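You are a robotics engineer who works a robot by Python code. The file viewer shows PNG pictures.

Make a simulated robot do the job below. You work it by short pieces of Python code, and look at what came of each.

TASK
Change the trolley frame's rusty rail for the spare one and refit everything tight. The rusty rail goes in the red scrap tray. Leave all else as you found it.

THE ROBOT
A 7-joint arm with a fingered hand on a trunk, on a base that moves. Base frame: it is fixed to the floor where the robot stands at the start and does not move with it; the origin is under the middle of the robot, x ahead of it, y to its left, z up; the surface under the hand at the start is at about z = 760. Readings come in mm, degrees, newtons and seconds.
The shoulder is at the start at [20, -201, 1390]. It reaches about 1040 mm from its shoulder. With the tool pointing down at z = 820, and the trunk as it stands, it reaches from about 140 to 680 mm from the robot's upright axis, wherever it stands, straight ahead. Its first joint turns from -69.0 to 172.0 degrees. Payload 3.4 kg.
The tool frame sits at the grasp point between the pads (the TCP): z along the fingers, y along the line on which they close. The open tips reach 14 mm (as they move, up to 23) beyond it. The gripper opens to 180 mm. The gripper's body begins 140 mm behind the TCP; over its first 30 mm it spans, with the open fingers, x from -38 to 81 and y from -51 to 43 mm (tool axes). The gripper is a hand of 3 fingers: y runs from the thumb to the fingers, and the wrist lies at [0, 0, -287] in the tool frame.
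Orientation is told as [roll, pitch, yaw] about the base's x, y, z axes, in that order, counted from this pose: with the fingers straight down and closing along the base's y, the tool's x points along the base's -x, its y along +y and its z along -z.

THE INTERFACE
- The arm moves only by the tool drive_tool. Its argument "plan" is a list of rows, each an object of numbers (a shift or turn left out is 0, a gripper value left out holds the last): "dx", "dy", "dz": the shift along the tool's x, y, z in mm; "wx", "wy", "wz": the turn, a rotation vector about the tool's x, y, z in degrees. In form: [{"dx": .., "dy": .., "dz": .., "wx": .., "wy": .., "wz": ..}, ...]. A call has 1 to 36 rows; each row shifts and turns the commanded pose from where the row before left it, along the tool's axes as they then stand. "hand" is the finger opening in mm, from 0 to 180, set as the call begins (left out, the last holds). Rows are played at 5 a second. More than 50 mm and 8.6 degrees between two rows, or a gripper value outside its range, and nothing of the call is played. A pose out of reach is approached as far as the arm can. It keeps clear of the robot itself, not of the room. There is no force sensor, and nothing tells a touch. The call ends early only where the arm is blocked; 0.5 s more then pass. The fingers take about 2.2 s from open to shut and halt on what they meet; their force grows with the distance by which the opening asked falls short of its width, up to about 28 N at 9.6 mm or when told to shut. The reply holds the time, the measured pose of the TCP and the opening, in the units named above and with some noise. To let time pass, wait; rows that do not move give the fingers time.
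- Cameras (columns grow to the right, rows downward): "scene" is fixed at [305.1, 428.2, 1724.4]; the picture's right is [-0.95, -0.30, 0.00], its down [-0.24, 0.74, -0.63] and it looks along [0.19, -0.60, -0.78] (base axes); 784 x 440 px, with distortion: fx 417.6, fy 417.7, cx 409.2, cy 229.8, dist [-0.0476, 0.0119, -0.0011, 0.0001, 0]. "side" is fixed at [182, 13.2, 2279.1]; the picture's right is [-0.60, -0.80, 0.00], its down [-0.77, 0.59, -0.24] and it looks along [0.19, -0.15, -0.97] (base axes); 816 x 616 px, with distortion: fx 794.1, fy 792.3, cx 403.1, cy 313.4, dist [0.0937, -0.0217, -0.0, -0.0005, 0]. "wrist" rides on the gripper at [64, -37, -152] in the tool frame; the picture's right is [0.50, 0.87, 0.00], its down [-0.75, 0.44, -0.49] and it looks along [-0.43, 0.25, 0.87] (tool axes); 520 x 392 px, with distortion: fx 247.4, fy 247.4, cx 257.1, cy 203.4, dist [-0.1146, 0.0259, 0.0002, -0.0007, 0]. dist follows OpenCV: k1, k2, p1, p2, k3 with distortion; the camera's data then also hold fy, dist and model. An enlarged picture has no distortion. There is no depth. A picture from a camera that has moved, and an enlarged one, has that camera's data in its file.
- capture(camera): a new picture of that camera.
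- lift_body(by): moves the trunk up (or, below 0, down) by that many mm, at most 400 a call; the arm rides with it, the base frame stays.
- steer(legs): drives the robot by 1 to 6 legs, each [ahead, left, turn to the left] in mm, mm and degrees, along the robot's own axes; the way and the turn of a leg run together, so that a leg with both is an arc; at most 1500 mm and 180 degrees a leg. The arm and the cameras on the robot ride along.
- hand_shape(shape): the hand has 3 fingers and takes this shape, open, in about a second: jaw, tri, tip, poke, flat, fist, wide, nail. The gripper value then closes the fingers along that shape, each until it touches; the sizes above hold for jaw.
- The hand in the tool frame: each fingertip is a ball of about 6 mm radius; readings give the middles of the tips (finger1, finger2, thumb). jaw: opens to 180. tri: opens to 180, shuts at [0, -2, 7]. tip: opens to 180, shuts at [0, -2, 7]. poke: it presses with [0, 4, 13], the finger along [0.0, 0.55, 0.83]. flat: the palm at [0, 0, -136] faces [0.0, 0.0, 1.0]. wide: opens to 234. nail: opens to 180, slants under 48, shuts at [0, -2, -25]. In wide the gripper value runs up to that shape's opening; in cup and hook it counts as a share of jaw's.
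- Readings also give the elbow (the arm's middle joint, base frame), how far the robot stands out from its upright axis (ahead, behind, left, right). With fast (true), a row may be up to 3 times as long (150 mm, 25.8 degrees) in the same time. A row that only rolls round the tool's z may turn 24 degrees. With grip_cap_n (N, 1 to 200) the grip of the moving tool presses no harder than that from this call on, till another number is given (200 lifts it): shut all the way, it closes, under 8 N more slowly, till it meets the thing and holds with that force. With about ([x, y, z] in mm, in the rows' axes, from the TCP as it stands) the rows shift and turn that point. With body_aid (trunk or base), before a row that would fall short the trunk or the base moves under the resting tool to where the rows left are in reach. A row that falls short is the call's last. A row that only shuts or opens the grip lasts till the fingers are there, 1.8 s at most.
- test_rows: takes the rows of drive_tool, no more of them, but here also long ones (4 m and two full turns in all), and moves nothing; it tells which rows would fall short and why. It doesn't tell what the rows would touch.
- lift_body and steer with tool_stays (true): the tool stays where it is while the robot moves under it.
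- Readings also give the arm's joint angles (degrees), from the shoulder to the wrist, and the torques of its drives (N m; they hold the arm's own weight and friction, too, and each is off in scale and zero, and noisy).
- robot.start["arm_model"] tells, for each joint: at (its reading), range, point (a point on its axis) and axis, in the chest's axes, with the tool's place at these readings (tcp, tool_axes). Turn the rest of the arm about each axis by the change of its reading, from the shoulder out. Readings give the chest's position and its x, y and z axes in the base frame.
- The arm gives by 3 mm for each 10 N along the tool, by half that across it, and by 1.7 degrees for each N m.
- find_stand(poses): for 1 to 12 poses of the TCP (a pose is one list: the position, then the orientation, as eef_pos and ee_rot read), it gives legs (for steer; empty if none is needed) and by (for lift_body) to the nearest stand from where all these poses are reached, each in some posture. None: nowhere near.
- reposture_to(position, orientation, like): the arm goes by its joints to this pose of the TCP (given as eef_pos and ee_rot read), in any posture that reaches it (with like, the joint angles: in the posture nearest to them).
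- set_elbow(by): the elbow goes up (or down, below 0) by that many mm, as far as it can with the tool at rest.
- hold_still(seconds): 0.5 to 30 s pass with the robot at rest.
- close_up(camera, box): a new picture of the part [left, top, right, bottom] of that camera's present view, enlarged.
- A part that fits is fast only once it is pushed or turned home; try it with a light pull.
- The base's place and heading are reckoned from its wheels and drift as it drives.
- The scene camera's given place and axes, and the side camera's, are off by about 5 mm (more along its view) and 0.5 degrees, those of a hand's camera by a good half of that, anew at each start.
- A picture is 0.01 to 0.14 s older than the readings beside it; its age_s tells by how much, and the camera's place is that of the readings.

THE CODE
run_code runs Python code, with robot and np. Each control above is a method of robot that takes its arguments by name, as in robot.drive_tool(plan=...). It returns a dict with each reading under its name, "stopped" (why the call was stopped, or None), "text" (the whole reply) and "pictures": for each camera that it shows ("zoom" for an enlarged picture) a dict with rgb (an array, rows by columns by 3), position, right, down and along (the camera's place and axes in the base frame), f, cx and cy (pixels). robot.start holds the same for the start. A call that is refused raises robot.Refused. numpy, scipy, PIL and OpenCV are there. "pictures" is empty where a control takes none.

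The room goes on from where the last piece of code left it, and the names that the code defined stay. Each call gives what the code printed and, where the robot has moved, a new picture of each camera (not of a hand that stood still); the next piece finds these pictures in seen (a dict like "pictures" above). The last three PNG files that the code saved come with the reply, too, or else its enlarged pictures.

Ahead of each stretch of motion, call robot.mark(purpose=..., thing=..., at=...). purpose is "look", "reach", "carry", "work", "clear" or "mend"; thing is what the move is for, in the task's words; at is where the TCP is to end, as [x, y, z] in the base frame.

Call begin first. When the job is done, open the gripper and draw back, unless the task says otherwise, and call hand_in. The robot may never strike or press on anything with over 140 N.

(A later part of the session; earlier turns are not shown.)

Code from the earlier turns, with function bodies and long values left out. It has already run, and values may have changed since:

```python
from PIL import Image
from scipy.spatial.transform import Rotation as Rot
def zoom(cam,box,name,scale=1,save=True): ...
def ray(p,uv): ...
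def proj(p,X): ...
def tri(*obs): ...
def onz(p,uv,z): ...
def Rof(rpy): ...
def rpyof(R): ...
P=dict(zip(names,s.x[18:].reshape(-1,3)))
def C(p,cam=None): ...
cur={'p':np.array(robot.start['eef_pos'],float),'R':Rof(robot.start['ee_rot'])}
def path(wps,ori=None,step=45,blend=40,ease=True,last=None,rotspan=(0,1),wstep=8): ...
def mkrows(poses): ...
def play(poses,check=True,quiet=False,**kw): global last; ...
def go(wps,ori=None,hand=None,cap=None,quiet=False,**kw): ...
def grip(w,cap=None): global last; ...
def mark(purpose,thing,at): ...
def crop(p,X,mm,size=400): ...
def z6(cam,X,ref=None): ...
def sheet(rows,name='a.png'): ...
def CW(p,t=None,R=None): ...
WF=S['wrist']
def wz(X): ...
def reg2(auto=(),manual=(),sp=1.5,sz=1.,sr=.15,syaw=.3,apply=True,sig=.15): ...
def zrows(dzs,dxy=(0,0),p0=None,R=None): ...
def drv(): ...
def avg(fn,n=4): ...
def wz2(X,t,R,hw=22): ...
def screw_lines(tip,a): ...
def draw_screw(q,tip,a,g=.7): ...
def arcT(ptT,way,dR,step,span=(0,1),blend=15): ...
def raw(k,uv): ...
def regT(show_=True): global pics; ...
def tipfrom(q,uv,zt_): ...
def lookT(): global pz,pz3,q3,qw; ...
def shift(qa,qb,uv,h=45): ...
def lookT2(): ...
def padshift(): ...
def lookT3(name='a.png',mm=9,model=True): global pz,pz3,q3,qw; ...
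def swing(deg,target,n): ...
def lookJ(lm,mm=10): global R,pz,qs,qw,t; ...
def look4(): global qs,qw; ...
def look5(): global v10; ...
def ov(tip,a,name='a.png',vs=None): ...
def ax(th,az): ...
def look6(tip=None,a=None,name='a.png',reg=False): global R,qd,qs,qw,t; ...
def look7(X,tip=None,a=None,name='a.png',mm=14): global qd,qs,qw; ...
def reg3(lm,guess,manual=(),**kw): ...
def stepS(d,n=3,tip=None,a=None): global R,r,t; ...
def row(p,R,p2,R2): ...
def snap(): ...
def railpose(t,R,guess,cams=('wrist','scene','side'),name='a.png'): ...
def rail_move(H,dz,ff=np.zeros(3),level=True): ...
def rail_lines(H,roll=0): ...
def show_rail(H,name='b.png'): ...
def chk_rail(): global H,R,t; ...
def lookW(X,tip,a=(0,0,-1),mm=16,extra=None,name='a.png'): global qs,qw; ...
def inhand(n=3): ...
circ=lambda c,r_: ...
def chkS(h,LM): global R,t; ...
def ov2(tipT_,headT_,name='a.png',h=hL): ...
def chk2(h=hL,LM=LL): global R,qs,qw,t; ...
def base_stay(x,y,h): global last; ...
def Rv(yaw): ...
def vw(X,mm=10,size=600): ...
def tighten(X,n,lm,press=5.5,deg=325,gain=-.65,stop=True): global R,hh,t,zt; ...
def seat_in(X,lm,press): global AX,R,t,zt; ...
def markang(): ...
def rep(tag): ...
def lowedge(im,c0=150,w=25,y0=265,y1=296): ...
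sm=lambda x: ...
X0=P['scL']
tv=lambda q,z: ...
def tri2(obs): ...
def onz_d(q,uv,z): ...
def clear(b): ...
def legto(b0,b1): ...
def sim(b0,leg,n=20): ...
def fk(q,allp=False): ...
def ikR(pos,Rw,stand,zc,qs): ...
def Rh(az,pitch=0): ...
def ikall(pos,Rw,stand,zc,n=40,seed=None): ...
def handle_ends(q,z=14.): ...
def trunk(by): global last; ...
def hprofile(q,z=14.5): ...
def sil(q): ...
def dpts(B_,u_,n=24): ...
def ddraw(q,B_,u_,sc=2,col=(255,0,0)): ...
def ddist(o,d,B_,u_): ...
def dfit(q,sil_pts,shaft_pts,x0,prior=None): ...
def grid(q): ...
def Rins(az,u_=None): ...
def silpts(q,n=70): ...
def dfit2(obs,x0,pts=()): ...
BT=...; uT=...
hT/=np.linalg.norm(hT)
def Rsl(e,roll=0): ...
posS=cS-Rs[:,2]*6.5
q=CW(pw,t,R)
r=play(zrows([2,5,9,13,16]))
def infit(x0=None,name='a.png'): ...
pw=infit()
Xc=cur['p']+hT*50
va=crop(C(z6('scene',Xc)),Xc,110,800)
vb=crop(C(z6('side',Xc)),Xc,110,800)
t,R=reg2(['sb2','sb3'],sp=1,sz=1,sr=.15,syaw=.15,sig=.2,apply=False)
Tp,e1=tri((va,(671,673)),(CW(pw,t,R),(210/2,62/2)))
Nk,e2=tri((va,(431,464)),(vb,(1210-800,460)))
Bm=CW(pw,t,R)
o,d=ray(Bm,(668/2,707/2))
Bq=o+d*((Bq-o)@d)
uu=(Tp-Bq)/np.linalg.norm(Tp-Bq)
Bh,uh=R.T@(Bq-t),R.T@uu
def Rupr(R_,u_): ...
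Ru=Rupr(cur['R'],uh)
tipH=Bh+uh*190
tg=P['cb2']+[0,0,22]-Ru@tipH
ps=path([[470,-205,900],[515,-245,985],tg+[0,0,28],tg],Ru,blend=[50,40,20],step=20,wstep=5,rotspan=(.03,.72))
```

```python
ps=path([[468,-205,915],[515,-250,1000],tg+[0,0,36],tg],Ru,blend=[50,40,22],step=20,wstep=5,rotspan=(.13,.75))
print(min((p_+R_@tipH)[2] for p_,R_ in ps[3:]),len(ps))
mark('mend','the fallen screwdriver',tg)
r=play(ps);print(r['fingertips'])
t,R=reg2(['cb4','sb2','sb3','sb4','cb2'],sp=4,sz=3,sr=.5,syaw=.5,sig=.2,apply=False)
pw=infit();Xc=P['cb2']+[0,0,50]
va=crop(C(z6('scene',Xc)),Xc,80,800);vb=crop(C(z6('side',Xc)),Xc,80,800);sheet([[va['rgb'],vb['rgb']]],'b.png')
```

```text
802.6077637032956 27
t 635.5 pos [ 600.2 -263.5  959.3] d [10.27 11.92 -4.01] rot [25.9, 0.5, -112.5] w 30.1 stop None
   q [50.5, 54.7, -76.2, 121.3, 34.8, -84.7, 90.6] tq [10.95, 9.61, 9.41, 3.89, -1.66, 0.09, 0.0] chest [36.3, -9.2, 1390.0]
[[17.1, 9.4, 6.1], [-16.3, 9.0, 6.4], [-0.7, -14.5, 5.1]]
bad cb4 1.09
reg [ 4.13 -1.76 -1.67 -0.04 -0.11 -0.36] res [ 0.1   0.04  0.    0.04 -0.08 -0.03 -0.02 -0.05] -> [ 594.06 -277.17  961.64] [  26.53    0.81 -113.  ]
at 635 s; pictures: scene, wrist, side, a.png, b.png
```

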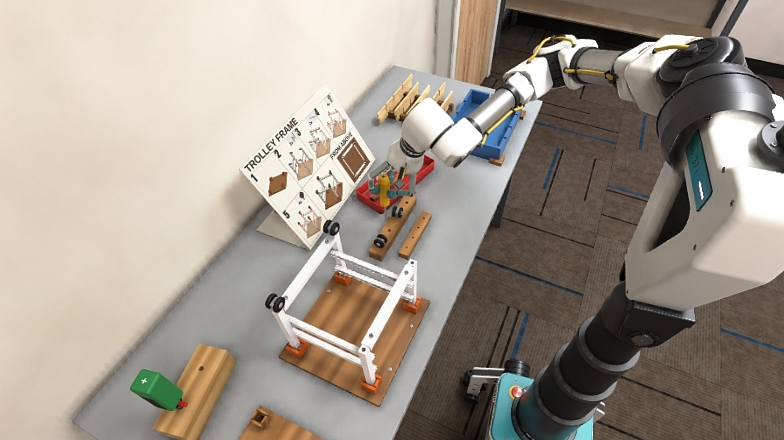

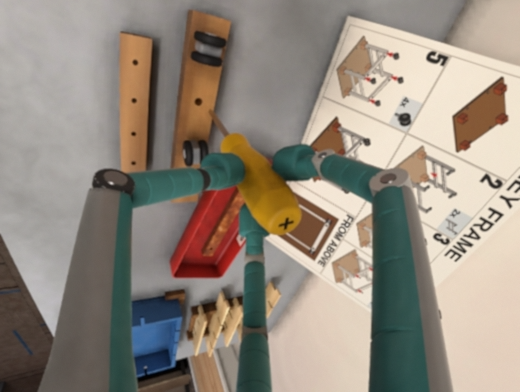

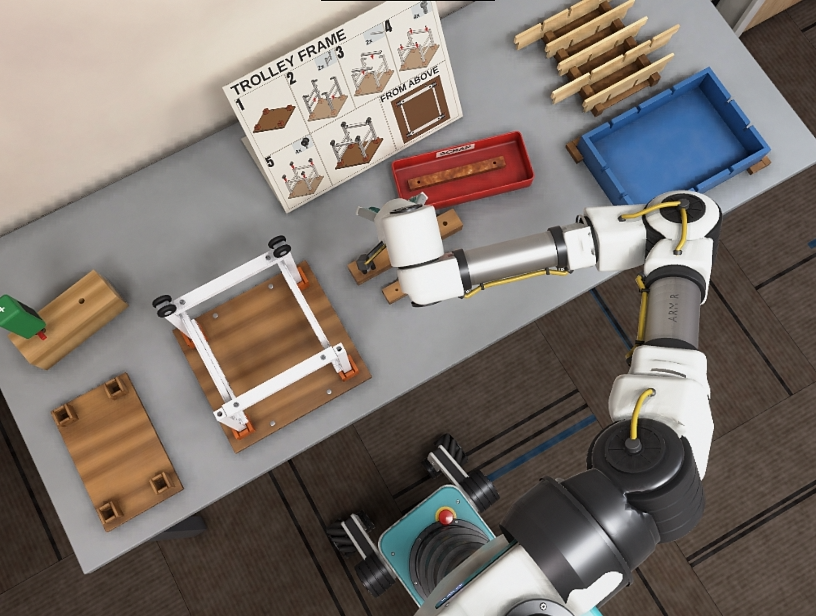

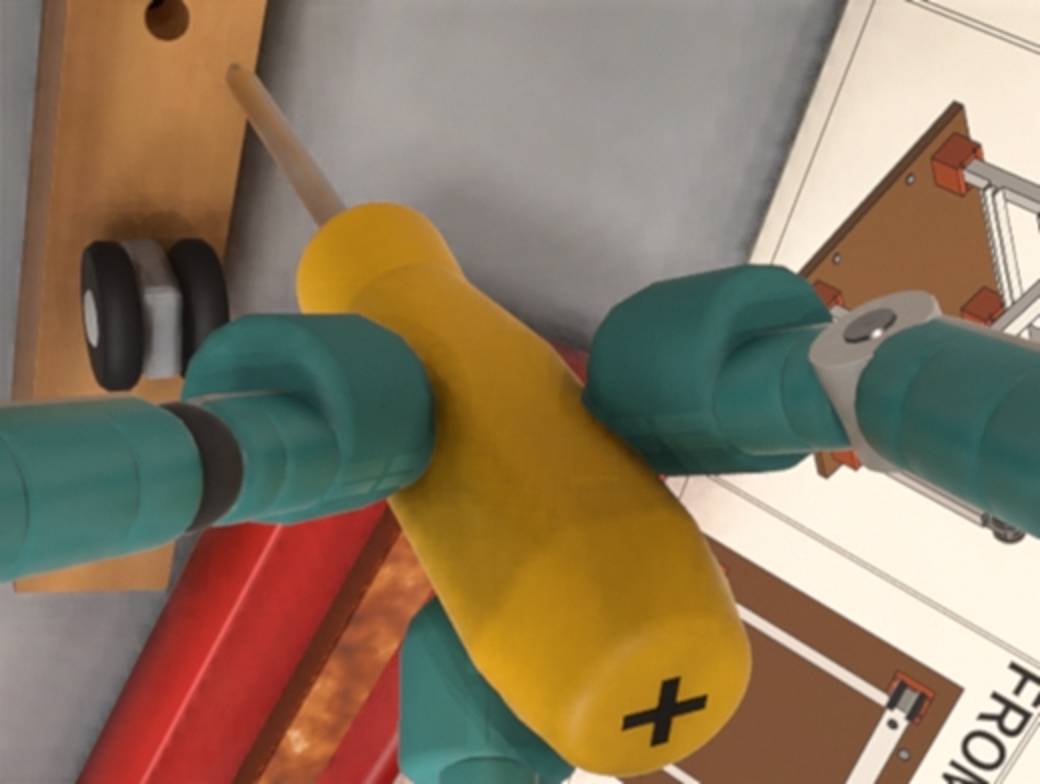

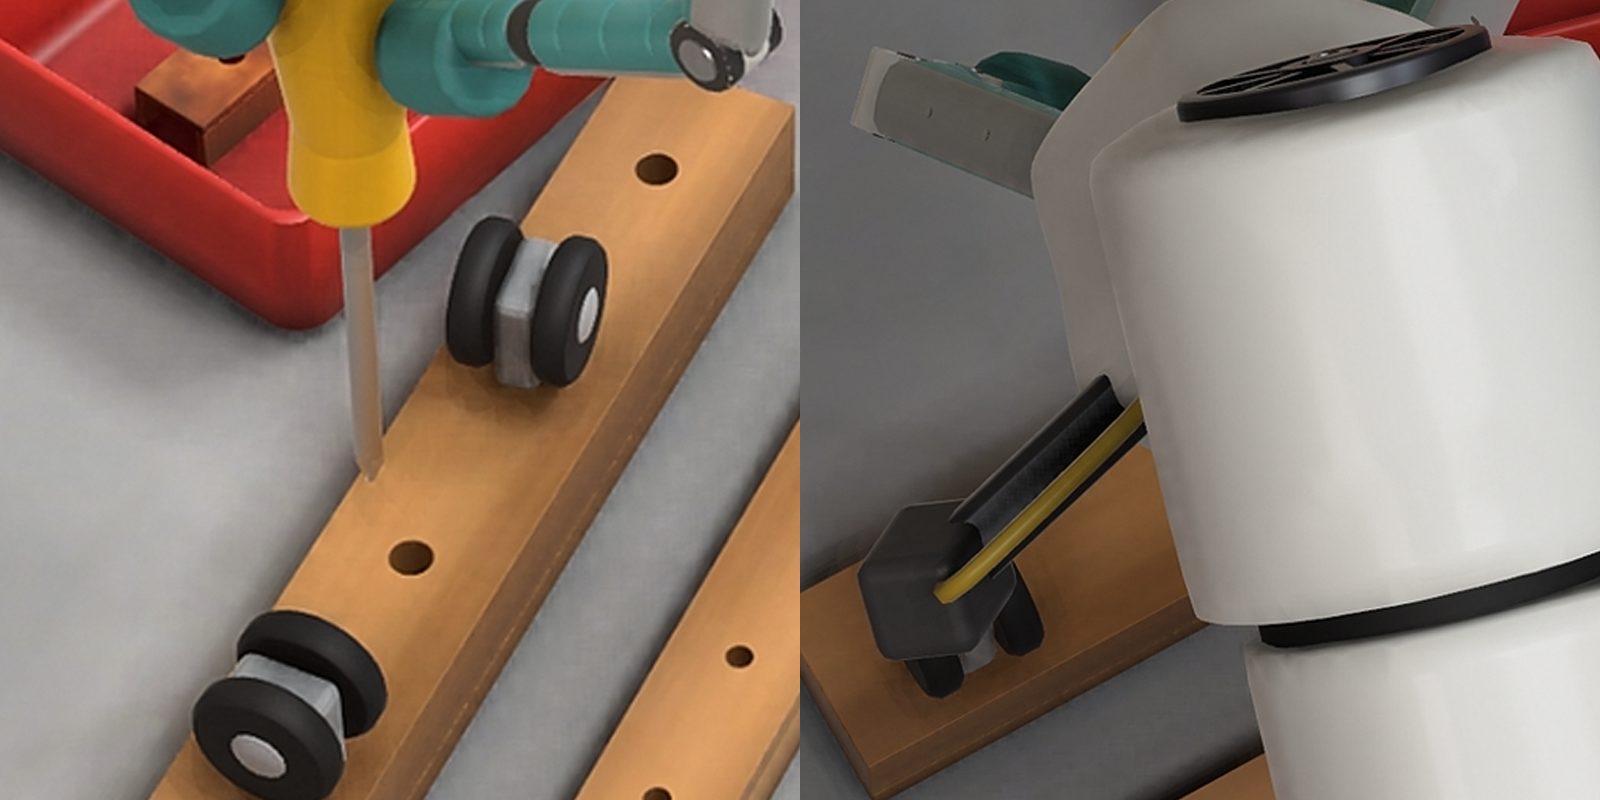

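```python
qw=CW(pw,t,R);Tp,e1=tri((va,(372,483)),(qw,(233/2,66/2)));o,d=ray(qw,(665/2,711/2));Bq=t+R@Bh;Bq=o+d*((Bq-o)@d);print(Tp,e1,np.linalg.norm(Tp-Bq),Tp-P['cb2'],Bq-Tp)
Tp=onz(va,(372,483),Bq[2]-190.3);print(Tp-P['cb2'],proj(qw,Tp)*2)
uu=(Tp-Bq)/np.linalg.norm(Tp-Bq);Bh,uh=R.T@(Bq-t),R.T@uu;tipH=R.T@(Tp-t);print(uh,np.degrees(np.arccos(uh[2])))
cur['p']=t.copy();cur['R']=R.copy();Ru=Rupr(R,uh);tg=P['cb2']+[0,0,4.5]-Ru@tipH
mark('mend','the fallen screwdriver',tg)
r=go([tg+[0,0,6],tg],Ru,step=7,blend=3,rotspan=(0,.7))
t,R=reg2(['sb2','sb3','sb4'],sp=2,sz=2,sr=.3,syaw=.3,sig=.2,apply=False);Tp=t+R@tipH;print(Tp-P['cb2'])
va=crop(C(avg(lambda:z6('scene',P['cb2']),3)),P['cb2'],15,600);wb=crop(CW(wz2(P['cb2'],t,R,20),t,R),P['cb2'],15,600);print(proj(va,Tp),proj(wb,Tp));sheet([[va['rgb'],wb['rgb']]],'a.png')
```

```text
[ 603.61 -279.51  806.11] [0.27, 0.27] 194.4799535213365 [ 9.49 -4.09 16.08] [ -5.78   1.96 194.38]
[ 7.89 -0.91 20.17] [229.58  57.28]
[ 0.   -0.43  0.9 ] 25.51253632521002
t 636.8 pos [ 594.5 -260.3  943.9] d [ 5.01 14.99 -2.21] rot [24.7, -0.4, -112.6] w 30.2 stop None
   q [49.7, 53.7, -76.8, 119.9, 34.8, -84.7, 90.5] tq [10.98, 8.21, 9.24, 3.84, -1.69, 0.08, -0.03] chest [36.4, -9.1, 1390.0]
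reg [ 0.21  0.58  0.01  0.03 -0.01 -0.11] res [ 0.02 -0.01  0.01 -0.   -0.03  0.01] -> [ 589.7  -274.72  946.12] [  25.51    0.01 -113.12]
[0.24 0.64 4.51]
[287.19 251.43] [326.75 319.67]
at 637 s; pictures: scene, wrist, side, a.png
```

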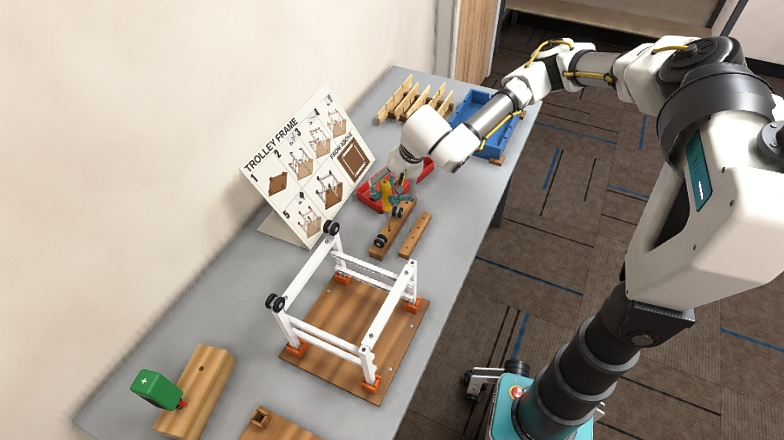

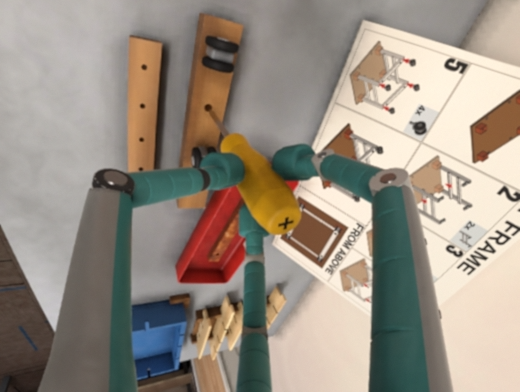

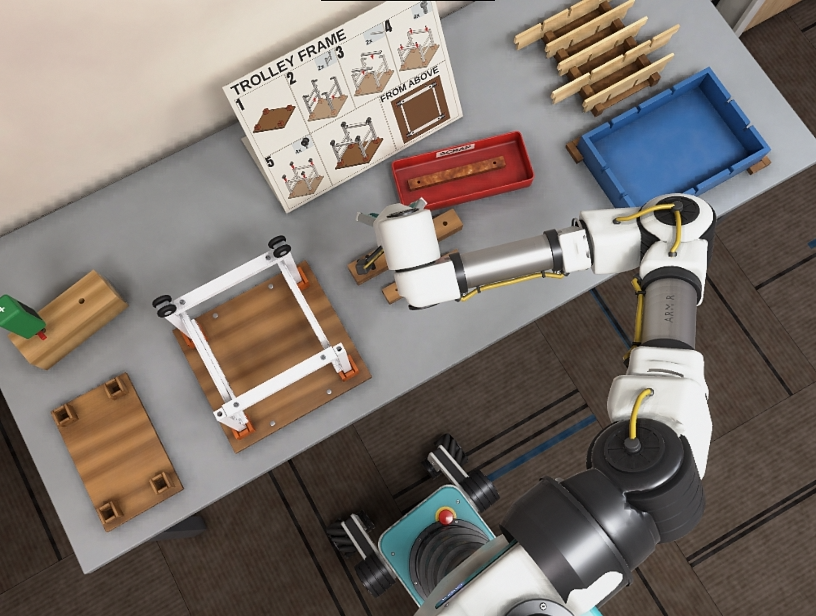

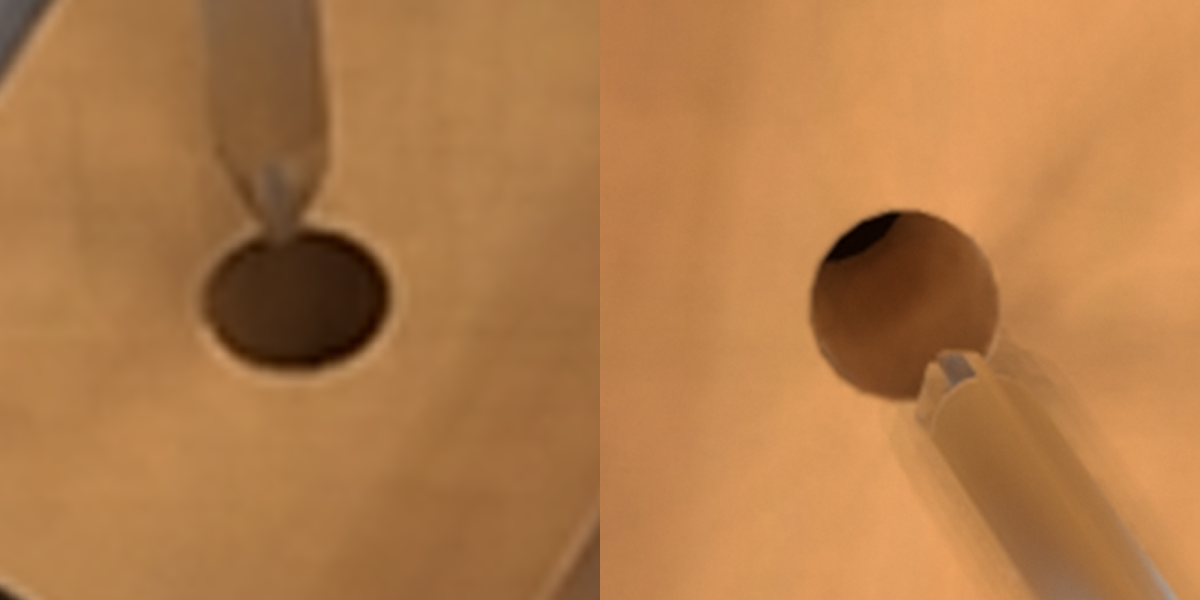

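```python
Tp,e=tri((va,(280,245)),(wb,(338,351)));print(Tp-P['cb2'],e)
Tp=onz(va,(280,245),794.0);d=(P['cb2']-Tp)*[1,1,0];print(d)
p0=cur['p'].copy();R_=cur['R'];mark('mend','the fallen screwdriver',p0+d+[0,0,-22])
r=play([(p0+d*s+[0,0,z],R_) for s,z in((.6,-2),(1,-6),(1,-11),(1,-16),(1,-20),(1,-22))]);print(r['fingertips'])
va=crop(C(avg(lambda:z6('scene',P['cb2']),2)),P['cb2']+[0,0,8],22,500)
assert abs(r['eef_pos'][2]-cur['p'][2]+2.2)<2
gc=np.array([0,2.5,6.]);cpt=cur['p']+cur['R']@gc;Rv_=Rupr(cur['R'],np.array([0,np.sin(np.radians(1.5)),1.])/np.hypot(np.sin(np.radians(1.5)),1));rv=Rot.from_matrix(Rv_@cur['R'].T).as_rotvec();R0_=cur['R']
ps=[]
for f_ in(.07,.2,.36,.52,.68,.83,.95,1):
    Rk=Rot.from_rotvec(rv*f_).as_matrix()@R0_;ps.append((cpt-Rk@(gc-[0,2.*f_,0]),Rk))
r=play(ps);print(r['fingertips'])
pw=infit();vb=crop(C(avg(lambda:z6('scene',P['cb2']),2)),P['cb2']+[0,0,8],22,500);sheet([[va['rgb'],vb['rgb'],crop(C(z6('scene',cpt)),cpt,60,500)['rgb']]],'b.png')
try: print(drv(),markang())
except Exception as ex: print(ex)
```

```text
[ 1.73 -2.12  1.11] [0.03, 0.03]
[-0.87 -0.05 -0.  ]
t 638.5 pos [ 591.9 -260.1  923.4] d [ 3.28 15.24 -0.71] rot [24.8, -0.3, -112.5] w 30.1 stop None
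   q [47.7, 53.1, -77.5, 118.3, 32.5, -82.7, 90.8] tq [10.91, 9.91, 9.06, 3.98, -1.67, 0.01, -0.02] chest [36.3, -9.1, 1390.0]
[[17.1, 9.4, 6.1], [-16.3, 9.0, 6.4], [-0.7, -14.5, 5.1]]
t 640.5 pos [ 596.6 -262.3  927.3] d [ 3.84 14.8   1.51] rot [-2.5, -0.5, -112.5] w 30.2 stop None
   q [57.6, 47.4, -71.3, 99.0, 69.8, -88.6, 71.5] tq [13.31, 6.32, 8.87, 2.51, -0.2, -0.25, -0.05] chest [36.7, -8.9, 1390.0]
[[17.6, 9.3, 4.6], [-16.7, 9.1, 6.3], [-0.7, -14.5, 5.1]]
(array([  0.15,   5.59, 154.24]), array([  1.42,   2.59, -36.03]), 0.029762568371126008) (np.float64(-29.5), array([  1.4,   2.6, -36. ]))
at 640 s; pictures: scene, wrist, side, a.png, b.png
```

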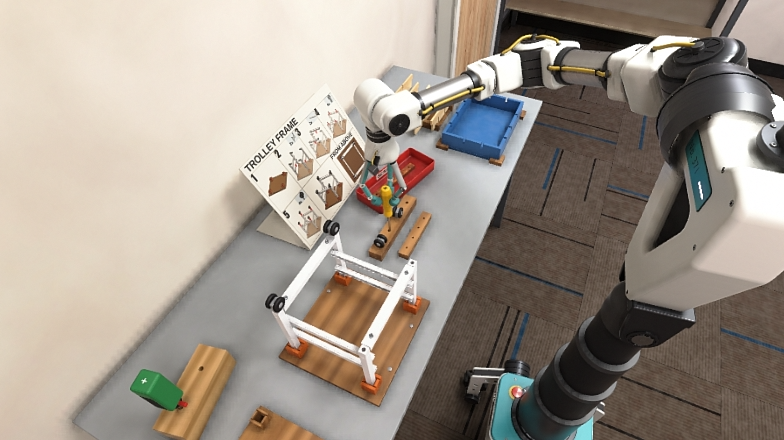

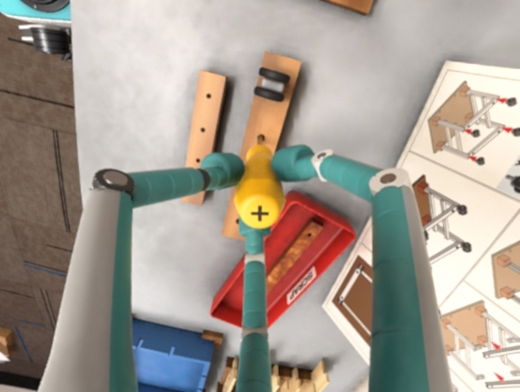

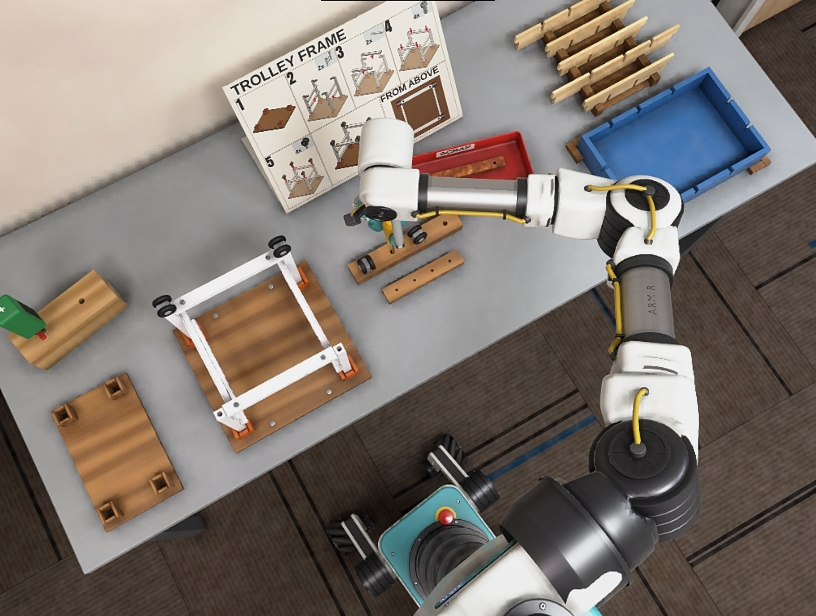

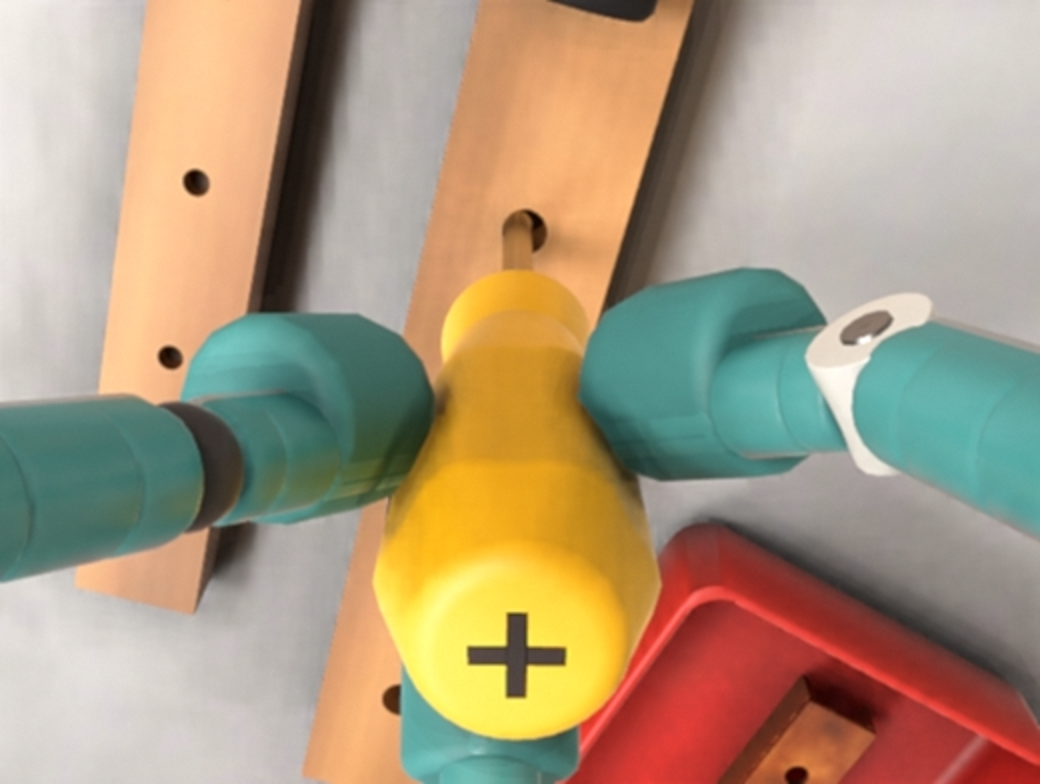

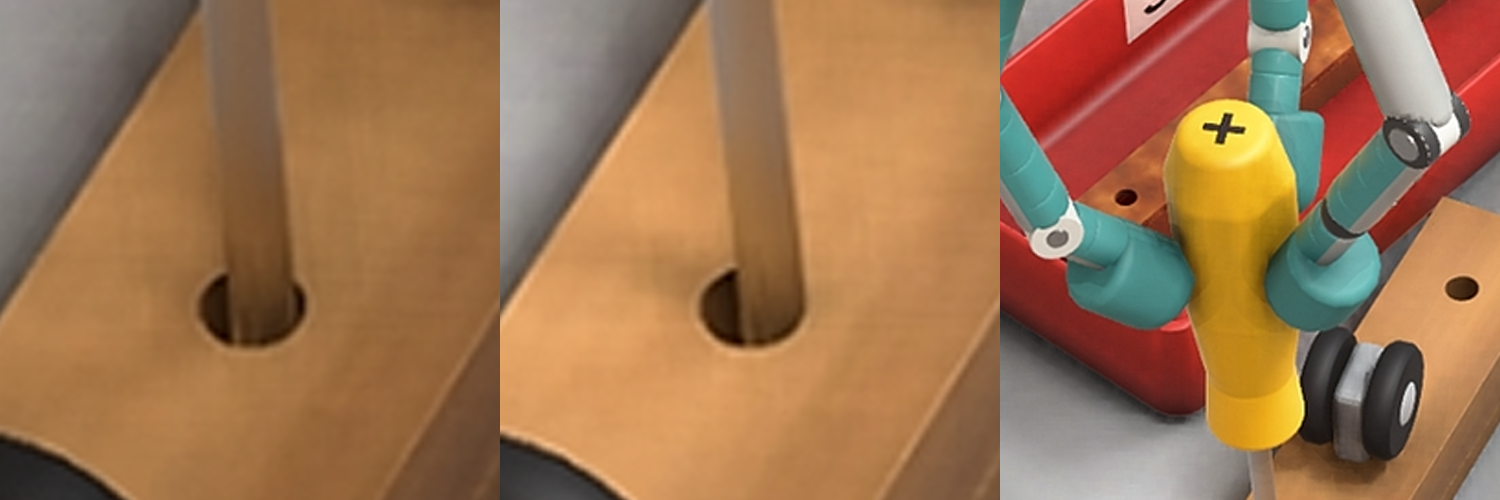

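```python
t,R=reg2(['sb1','sb2','cb4'],sp=2,sz=2,sr=.3,syaw=.3,sig=.2,apply=False)
cur['p']=t.copy();cur['R']=R.copy();yw=rpyof(R)[2];tg=np.r_[P['cb2'][:2],t[2]-3.5];mark('mend','the fallen screwdriver',tg)
r=play([(np.r_[(t[:2]+tg[:2])/2,t[2]],Rof([0,0,yw])),(np.r_[tg[:2],t[2]-1],Rof([0,0,yw]))],hand=32.3);print(r['fingertips'])
pw=infit()
```

```text
reg [-2.15  0.64 -0.21  0.09  0.13 -0.12] res [-0.01 -0.09  0.03  0.11 -0.04 -0.03] -> [ 590.61 -276.46  925.57] [  -1.66    0.03 -113.12]
t 641.5 pos [ 600.3 -261.8  924.3] d [ 6.18 13.62 -0.27] rot [-0.8, -0.4, -112.7] w 32.9 stop None
   q [57.2, 47.4, -71.6, 99.8, 67.7, -87.8, 72.5] tq [13.41, 6.63, 9.37, 3.03, -0.99, 0.04, 0.01] chest [36.6, -8.9, 1390.0]
[[17.9, 10.2, 6.5], [-18.2, 9.6, 6.2], [0.0, -16.4, 5.3]]
at 641 s; pictures: scene, wrist, side, a.png
```

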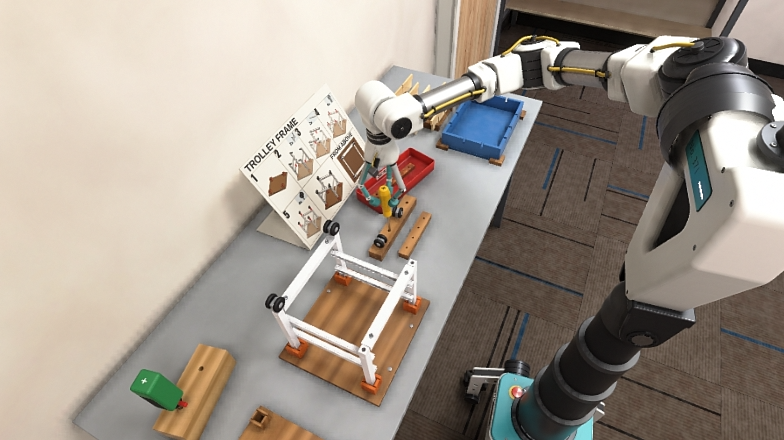

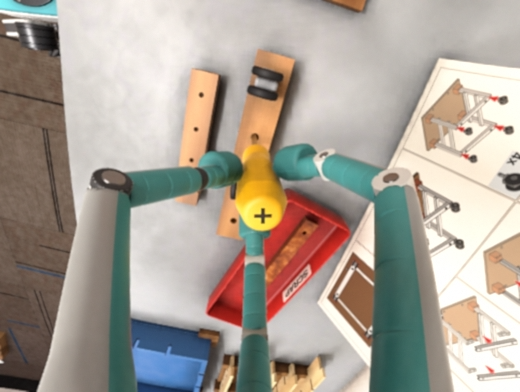

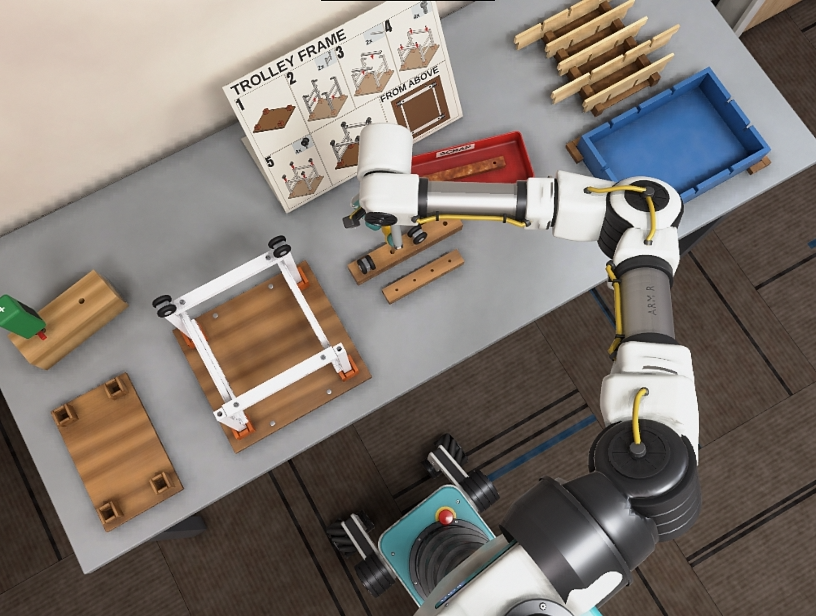

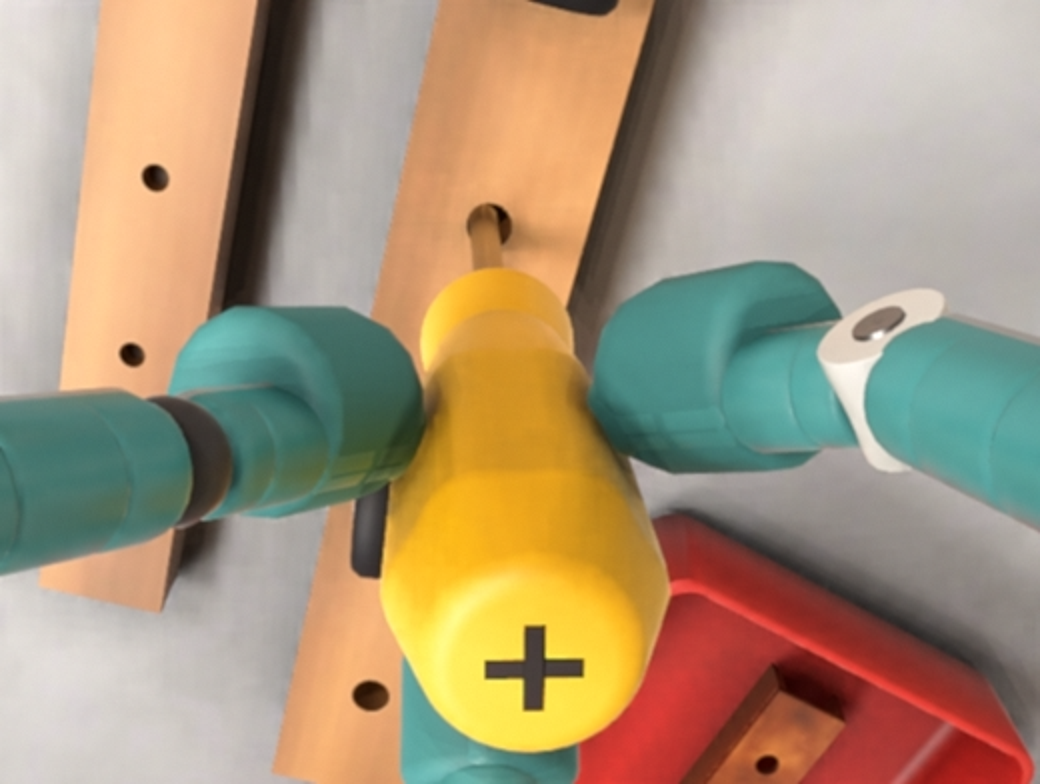

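```python
r=grip(20.5,200)
tipT,top_,e=drv();ma=markang();print(tipT,top_,e,ma);tipT=tipT+[0,0,2]
p0=cur['p'].copy();mark('carry','the yellow screwdriver to the left screw',X0+[0,0,tipT[2]+12])
r=play(zrows([4,12,22,34]));print(r['fingertips']);tipT,top_,e=drv();ma=markang();print(tipT,top_,e,ma);tipT=tipT+[0,0,2]
uh=(tipT-top_)/np.linalg.norm(tipT-top_);print(np.degrees(np.arccos(uh[2])))
```

```text
t 642.3 pos [ 600.6 -261.8  923.8] d [ 6.48 13.62 -0.77] rot [-0.7, -0.5, -112.7] w 29.5 stop None
   q [57.1, 47.4, -71.7, 99.9, 67.6, -87.8, 72.5] tq [13.96, 7.87, 9.81, 3.31, -0.97, -0.06, 0.01] chest [35.9, -10.1, 1389.4]
   tips [[15.7, 9.4, 6.3], [-16.5, 9.5, 6.2], [-0.4, -12.7, 3.7]]
[ -1.91  -2.68 152.04] [  2.02   4.23 -38.23] 0.03162667235350014 (np.float64(-30.4), array([  2. ,   4.2, -38.2]))
t 643.8 pos [ 601.7 -261.5  957.2] d [ 7.58 13.92 -1.37] rot [-0.7, -0.4, -112.7] w 29.5 stop None
   q [59.2, 48.4, -69.9, 102.3, 69.8, -91.1, 73.2] tq [14.9, 6.52, 10.33, 2.5, -0.97, -0.17, -0.02] chest [36.0, -10.2, 1389.4]
[[15.7, 9.4, 6.3], [-16.5, 9.5, 6.2], [-0.4, -12.7, 3.7]]
[ -1.29  -5.86 152.82] [  1.49   5.29 -37.45] 0.04414050466248298 (np.float64(-30.7), array([  1.5,   5.3, -37.5]))
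3.4192387208217148
at 644 s; pictures: scene, wrist, side, 3102_zoom.png, 3103_zoom.png, 3104_zoom.png
```

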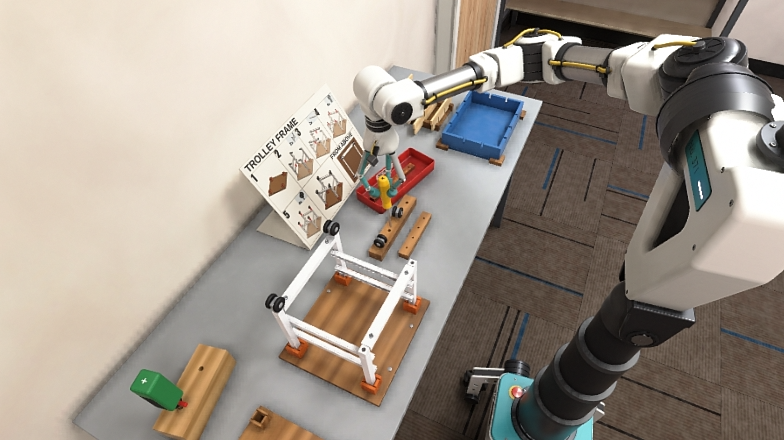

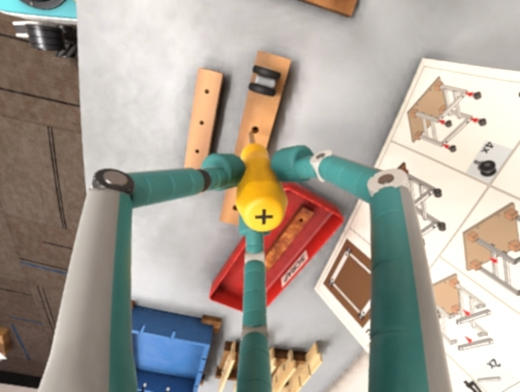

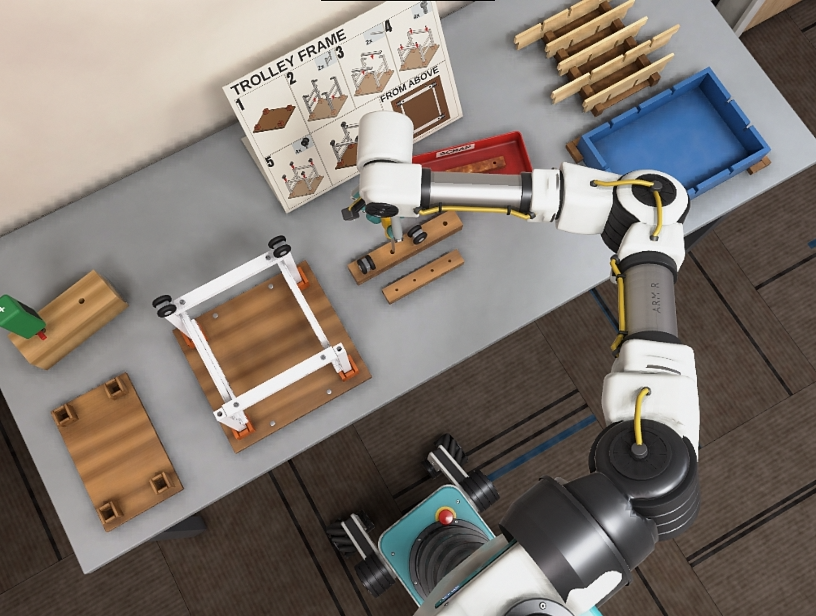

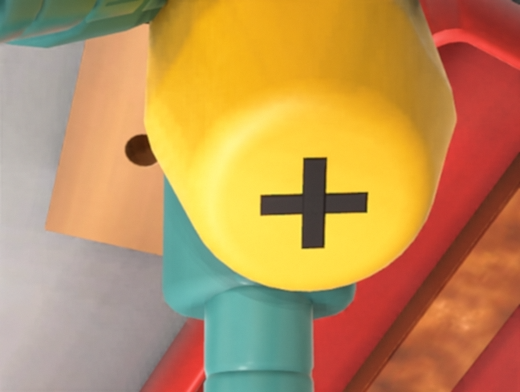

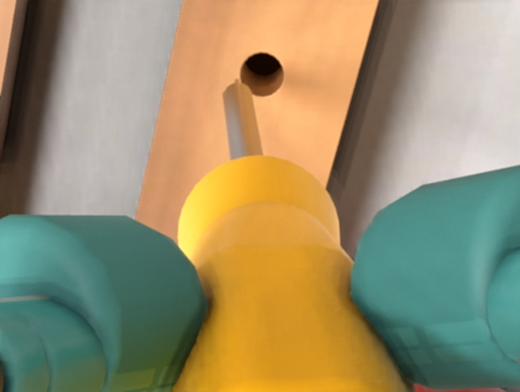

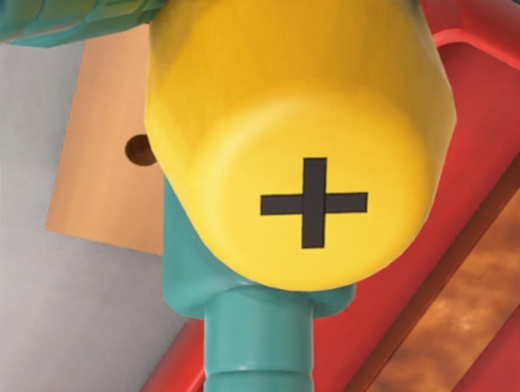

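```python
yawS=-27.;Rs=Rupr(Rof([0,0,yawS]),uh);tg=X0+[0,0,9]-Rs@tipT
ps=path([[585,-250,1130],[520,-60,1195],tg+[0,-8,35],tg],Rs,blend=[80,90,22],step=38,rotspan=(.1,.85));print(len(ps),[(p_+R_@tipT).round().tolist() for p_,R_ in ps[::2]])
r=play(ps);print(r['fingertips'])
w=CW(WF);print({k:proj(w,P[k]).round().tolist() for k in('bolt1','bolt2','bolt3','postL','postR','cb2','sb1')})
t,R=reg2(['bolt1','bolt2','bolt3','postL'],sp=6,sz=4,sr=.6,syaw=.6,apply=False)
tipT,top_,e=drv();ma=markang();tipT=tipT+[0,0,2];tp=t+R@tipT;print(tipT,top_,e,ma,tp-X0,R@(tipT-top_))
ws=crop(CW(wz2(X0,t,R,25),t,R),X0+[0,0,1],16,600);a=crop(C(avg(lambda:z6('scene',X0),3)),X0+[0,0,1],16,600);print(proj(a,tp),proj(ws,tp));sheet([[ws['rgb'],a['rgb']]])
```

```text
18 [[587.0, -272.0, 818.0], [584.0, -263.0, 882.0], [578.0, -242.0, 950.0], [562.0, -190.0, 995.0], [541.0, -125.0, 1017.0], [522.0, -57.0, 1031.0], [506.0, 14.0, 1032.0], [492.0, 85.0, 1024.0], [486.0, 121.0, 996.0]]
t 648.0 pos [ 490.1  132.3 1140.9] d [ 4.8 12.7 -0.1] rot [3.1, 1.8, -26.4] w 29.6 stop None
   q [85.9, 11.0, -79.5, 109.0, 88.9, -97.1, 34.5] tq [15.66, 0.22, 10.46, 0.26, -1.18, 0.12, 0.01] chest [37.2, -5.2, 1385.7]
[[15.2, 9.1, 4.8], [-16.5, 9.5, 6.2], [-0.4, -12.7, 3.7]]
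{'bolt1': [177.0, 83.0], 'bolt2': [173.0, 193.0], 'bolt3': [238.0, 94.0], 'postL': [273.0, 133.0], 'postR': [99.0, 106.0], 'cb2': [61.0, 157.0], 'sb1': [72.0, 126.0]}
bad bolt2 1.01
reg [ 3.35  0.66 -0.19  0.22  0.91 -0.12] res [ 0.01  0.   -0.01 -0.02 -0.    0.02] -> [ 488.65  120.26 1140.81] [  3.11   1.74 -27.1 ]
[ -0.14  -5.41 155.3 ] [  0.98   5.32 -36.97] 0.035150937390763914 (np.float64(-31.3), array([  1.2,   5.2, -37.4])) [0.09 2.23 8.41] [  -4.33    1.89 -192.51]
[272.35 276.25] [347.86 335.05]
at 648 s; pictures: scene, wrist, side, a.png
```

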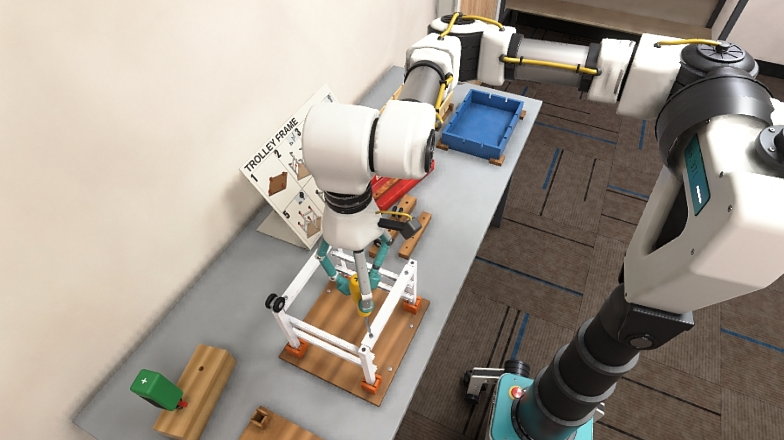

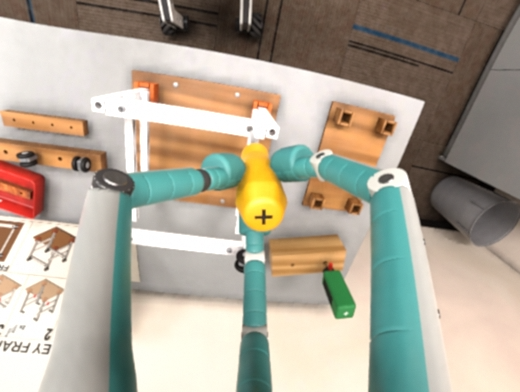

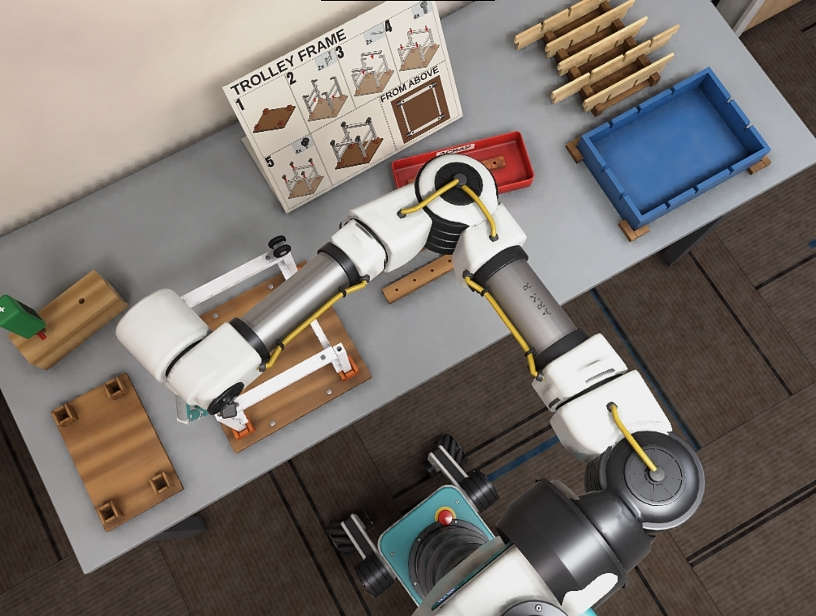

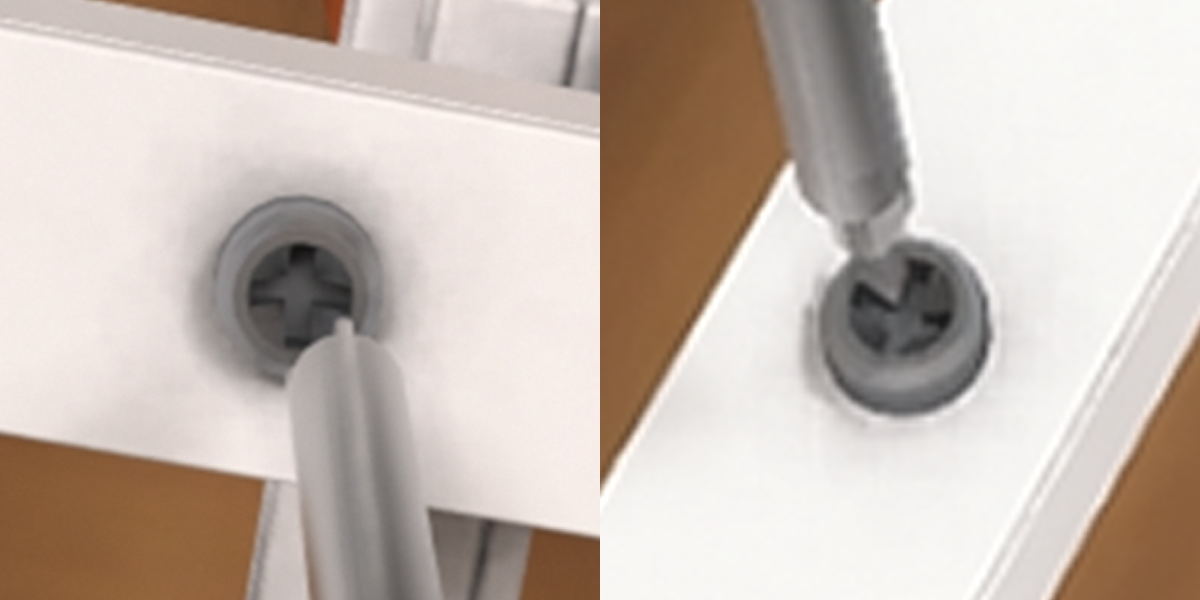

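```python
cur['p']=t.copy();cur['R']=R.copy();uh=(tipT-top_)/np.linalg.norm(tipT-top_);Rs=Rupr(R,uh)
def tp_pose(dz,dxy=(0,0),Rk=None):
    Rk=Rs if Rk is None else Rk;return (X0+[dxy[0],dxy[1],dz]-Rk@tipT,Rk)
mark('work','left screw',tp_pose(-2.5-10)[0])
r=play([tp_pose(6,(0,.3)),tp_pose(3,(0,.3)),tp_pose(0,(0,.2)),tp_pose(-2.5,(0,.2)),tp_pose(-4.5),tp_pose(-6.5)]);print(r['fingertips'])
t,R=reg2(['bolt1','bolt3','postL'],sp=3,sz=5,sr=.4,syaw=.4,apply=False);tT,top2,e=drv();tT=tT+[0,0,2];print(tT,top2,markang(),t+R@tT-X0,R@(tT-top2),t-cur['p'])
def scv(tag=''):
    return crop(C(avg(lambda:z6('scene',X0),3)),X0+[0,0,1],9,450)['rgb']
ims=[scv(),crop(CW(wz2(X0,t,R,25),t,R),X0+[0,0,1],9,450)['rgb']];sheet([ims])
```

```text
t 649.4 pos [ 487.1  132.6 1130.2] d [ 2.03 13.04  4.24] rot [3.3, 0.1, -26.4] w 29.3 stop None
   q [85.4, 10.9, -81.0, 110.3, 86.6, -96.6, 35.7] tq [13.3, 0.42, 7.54, -0.66, -0.54, 0.06, -0.06] chest [36.1, -7.6, 1386.7]
[[15.2, 9.1, 4.8], [-15.6, 8.3, 5.9], [0.5, -13.5, 3.8]]
reg [ 0.95  0.47  4.24  0.02 -0.24 -0.02] res [-0.02 -0.    0.02  0.01 -0.   -0.01] -> [ 486.02  120.03 1130.2 ] [  3.32   0.13 -27.12]
[  0.35  -4.45 154.72] [  0.6    4.75 -37.55] (np.float64(-30.0), array([  0.6,   4.8, -37.6])) [ 1.58  1.57 -1.62] [   0.71    1.82 -192.48] [0.95 0.47 4.24]
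at 649 s; pictures: scene, wrist, side, a.png
```

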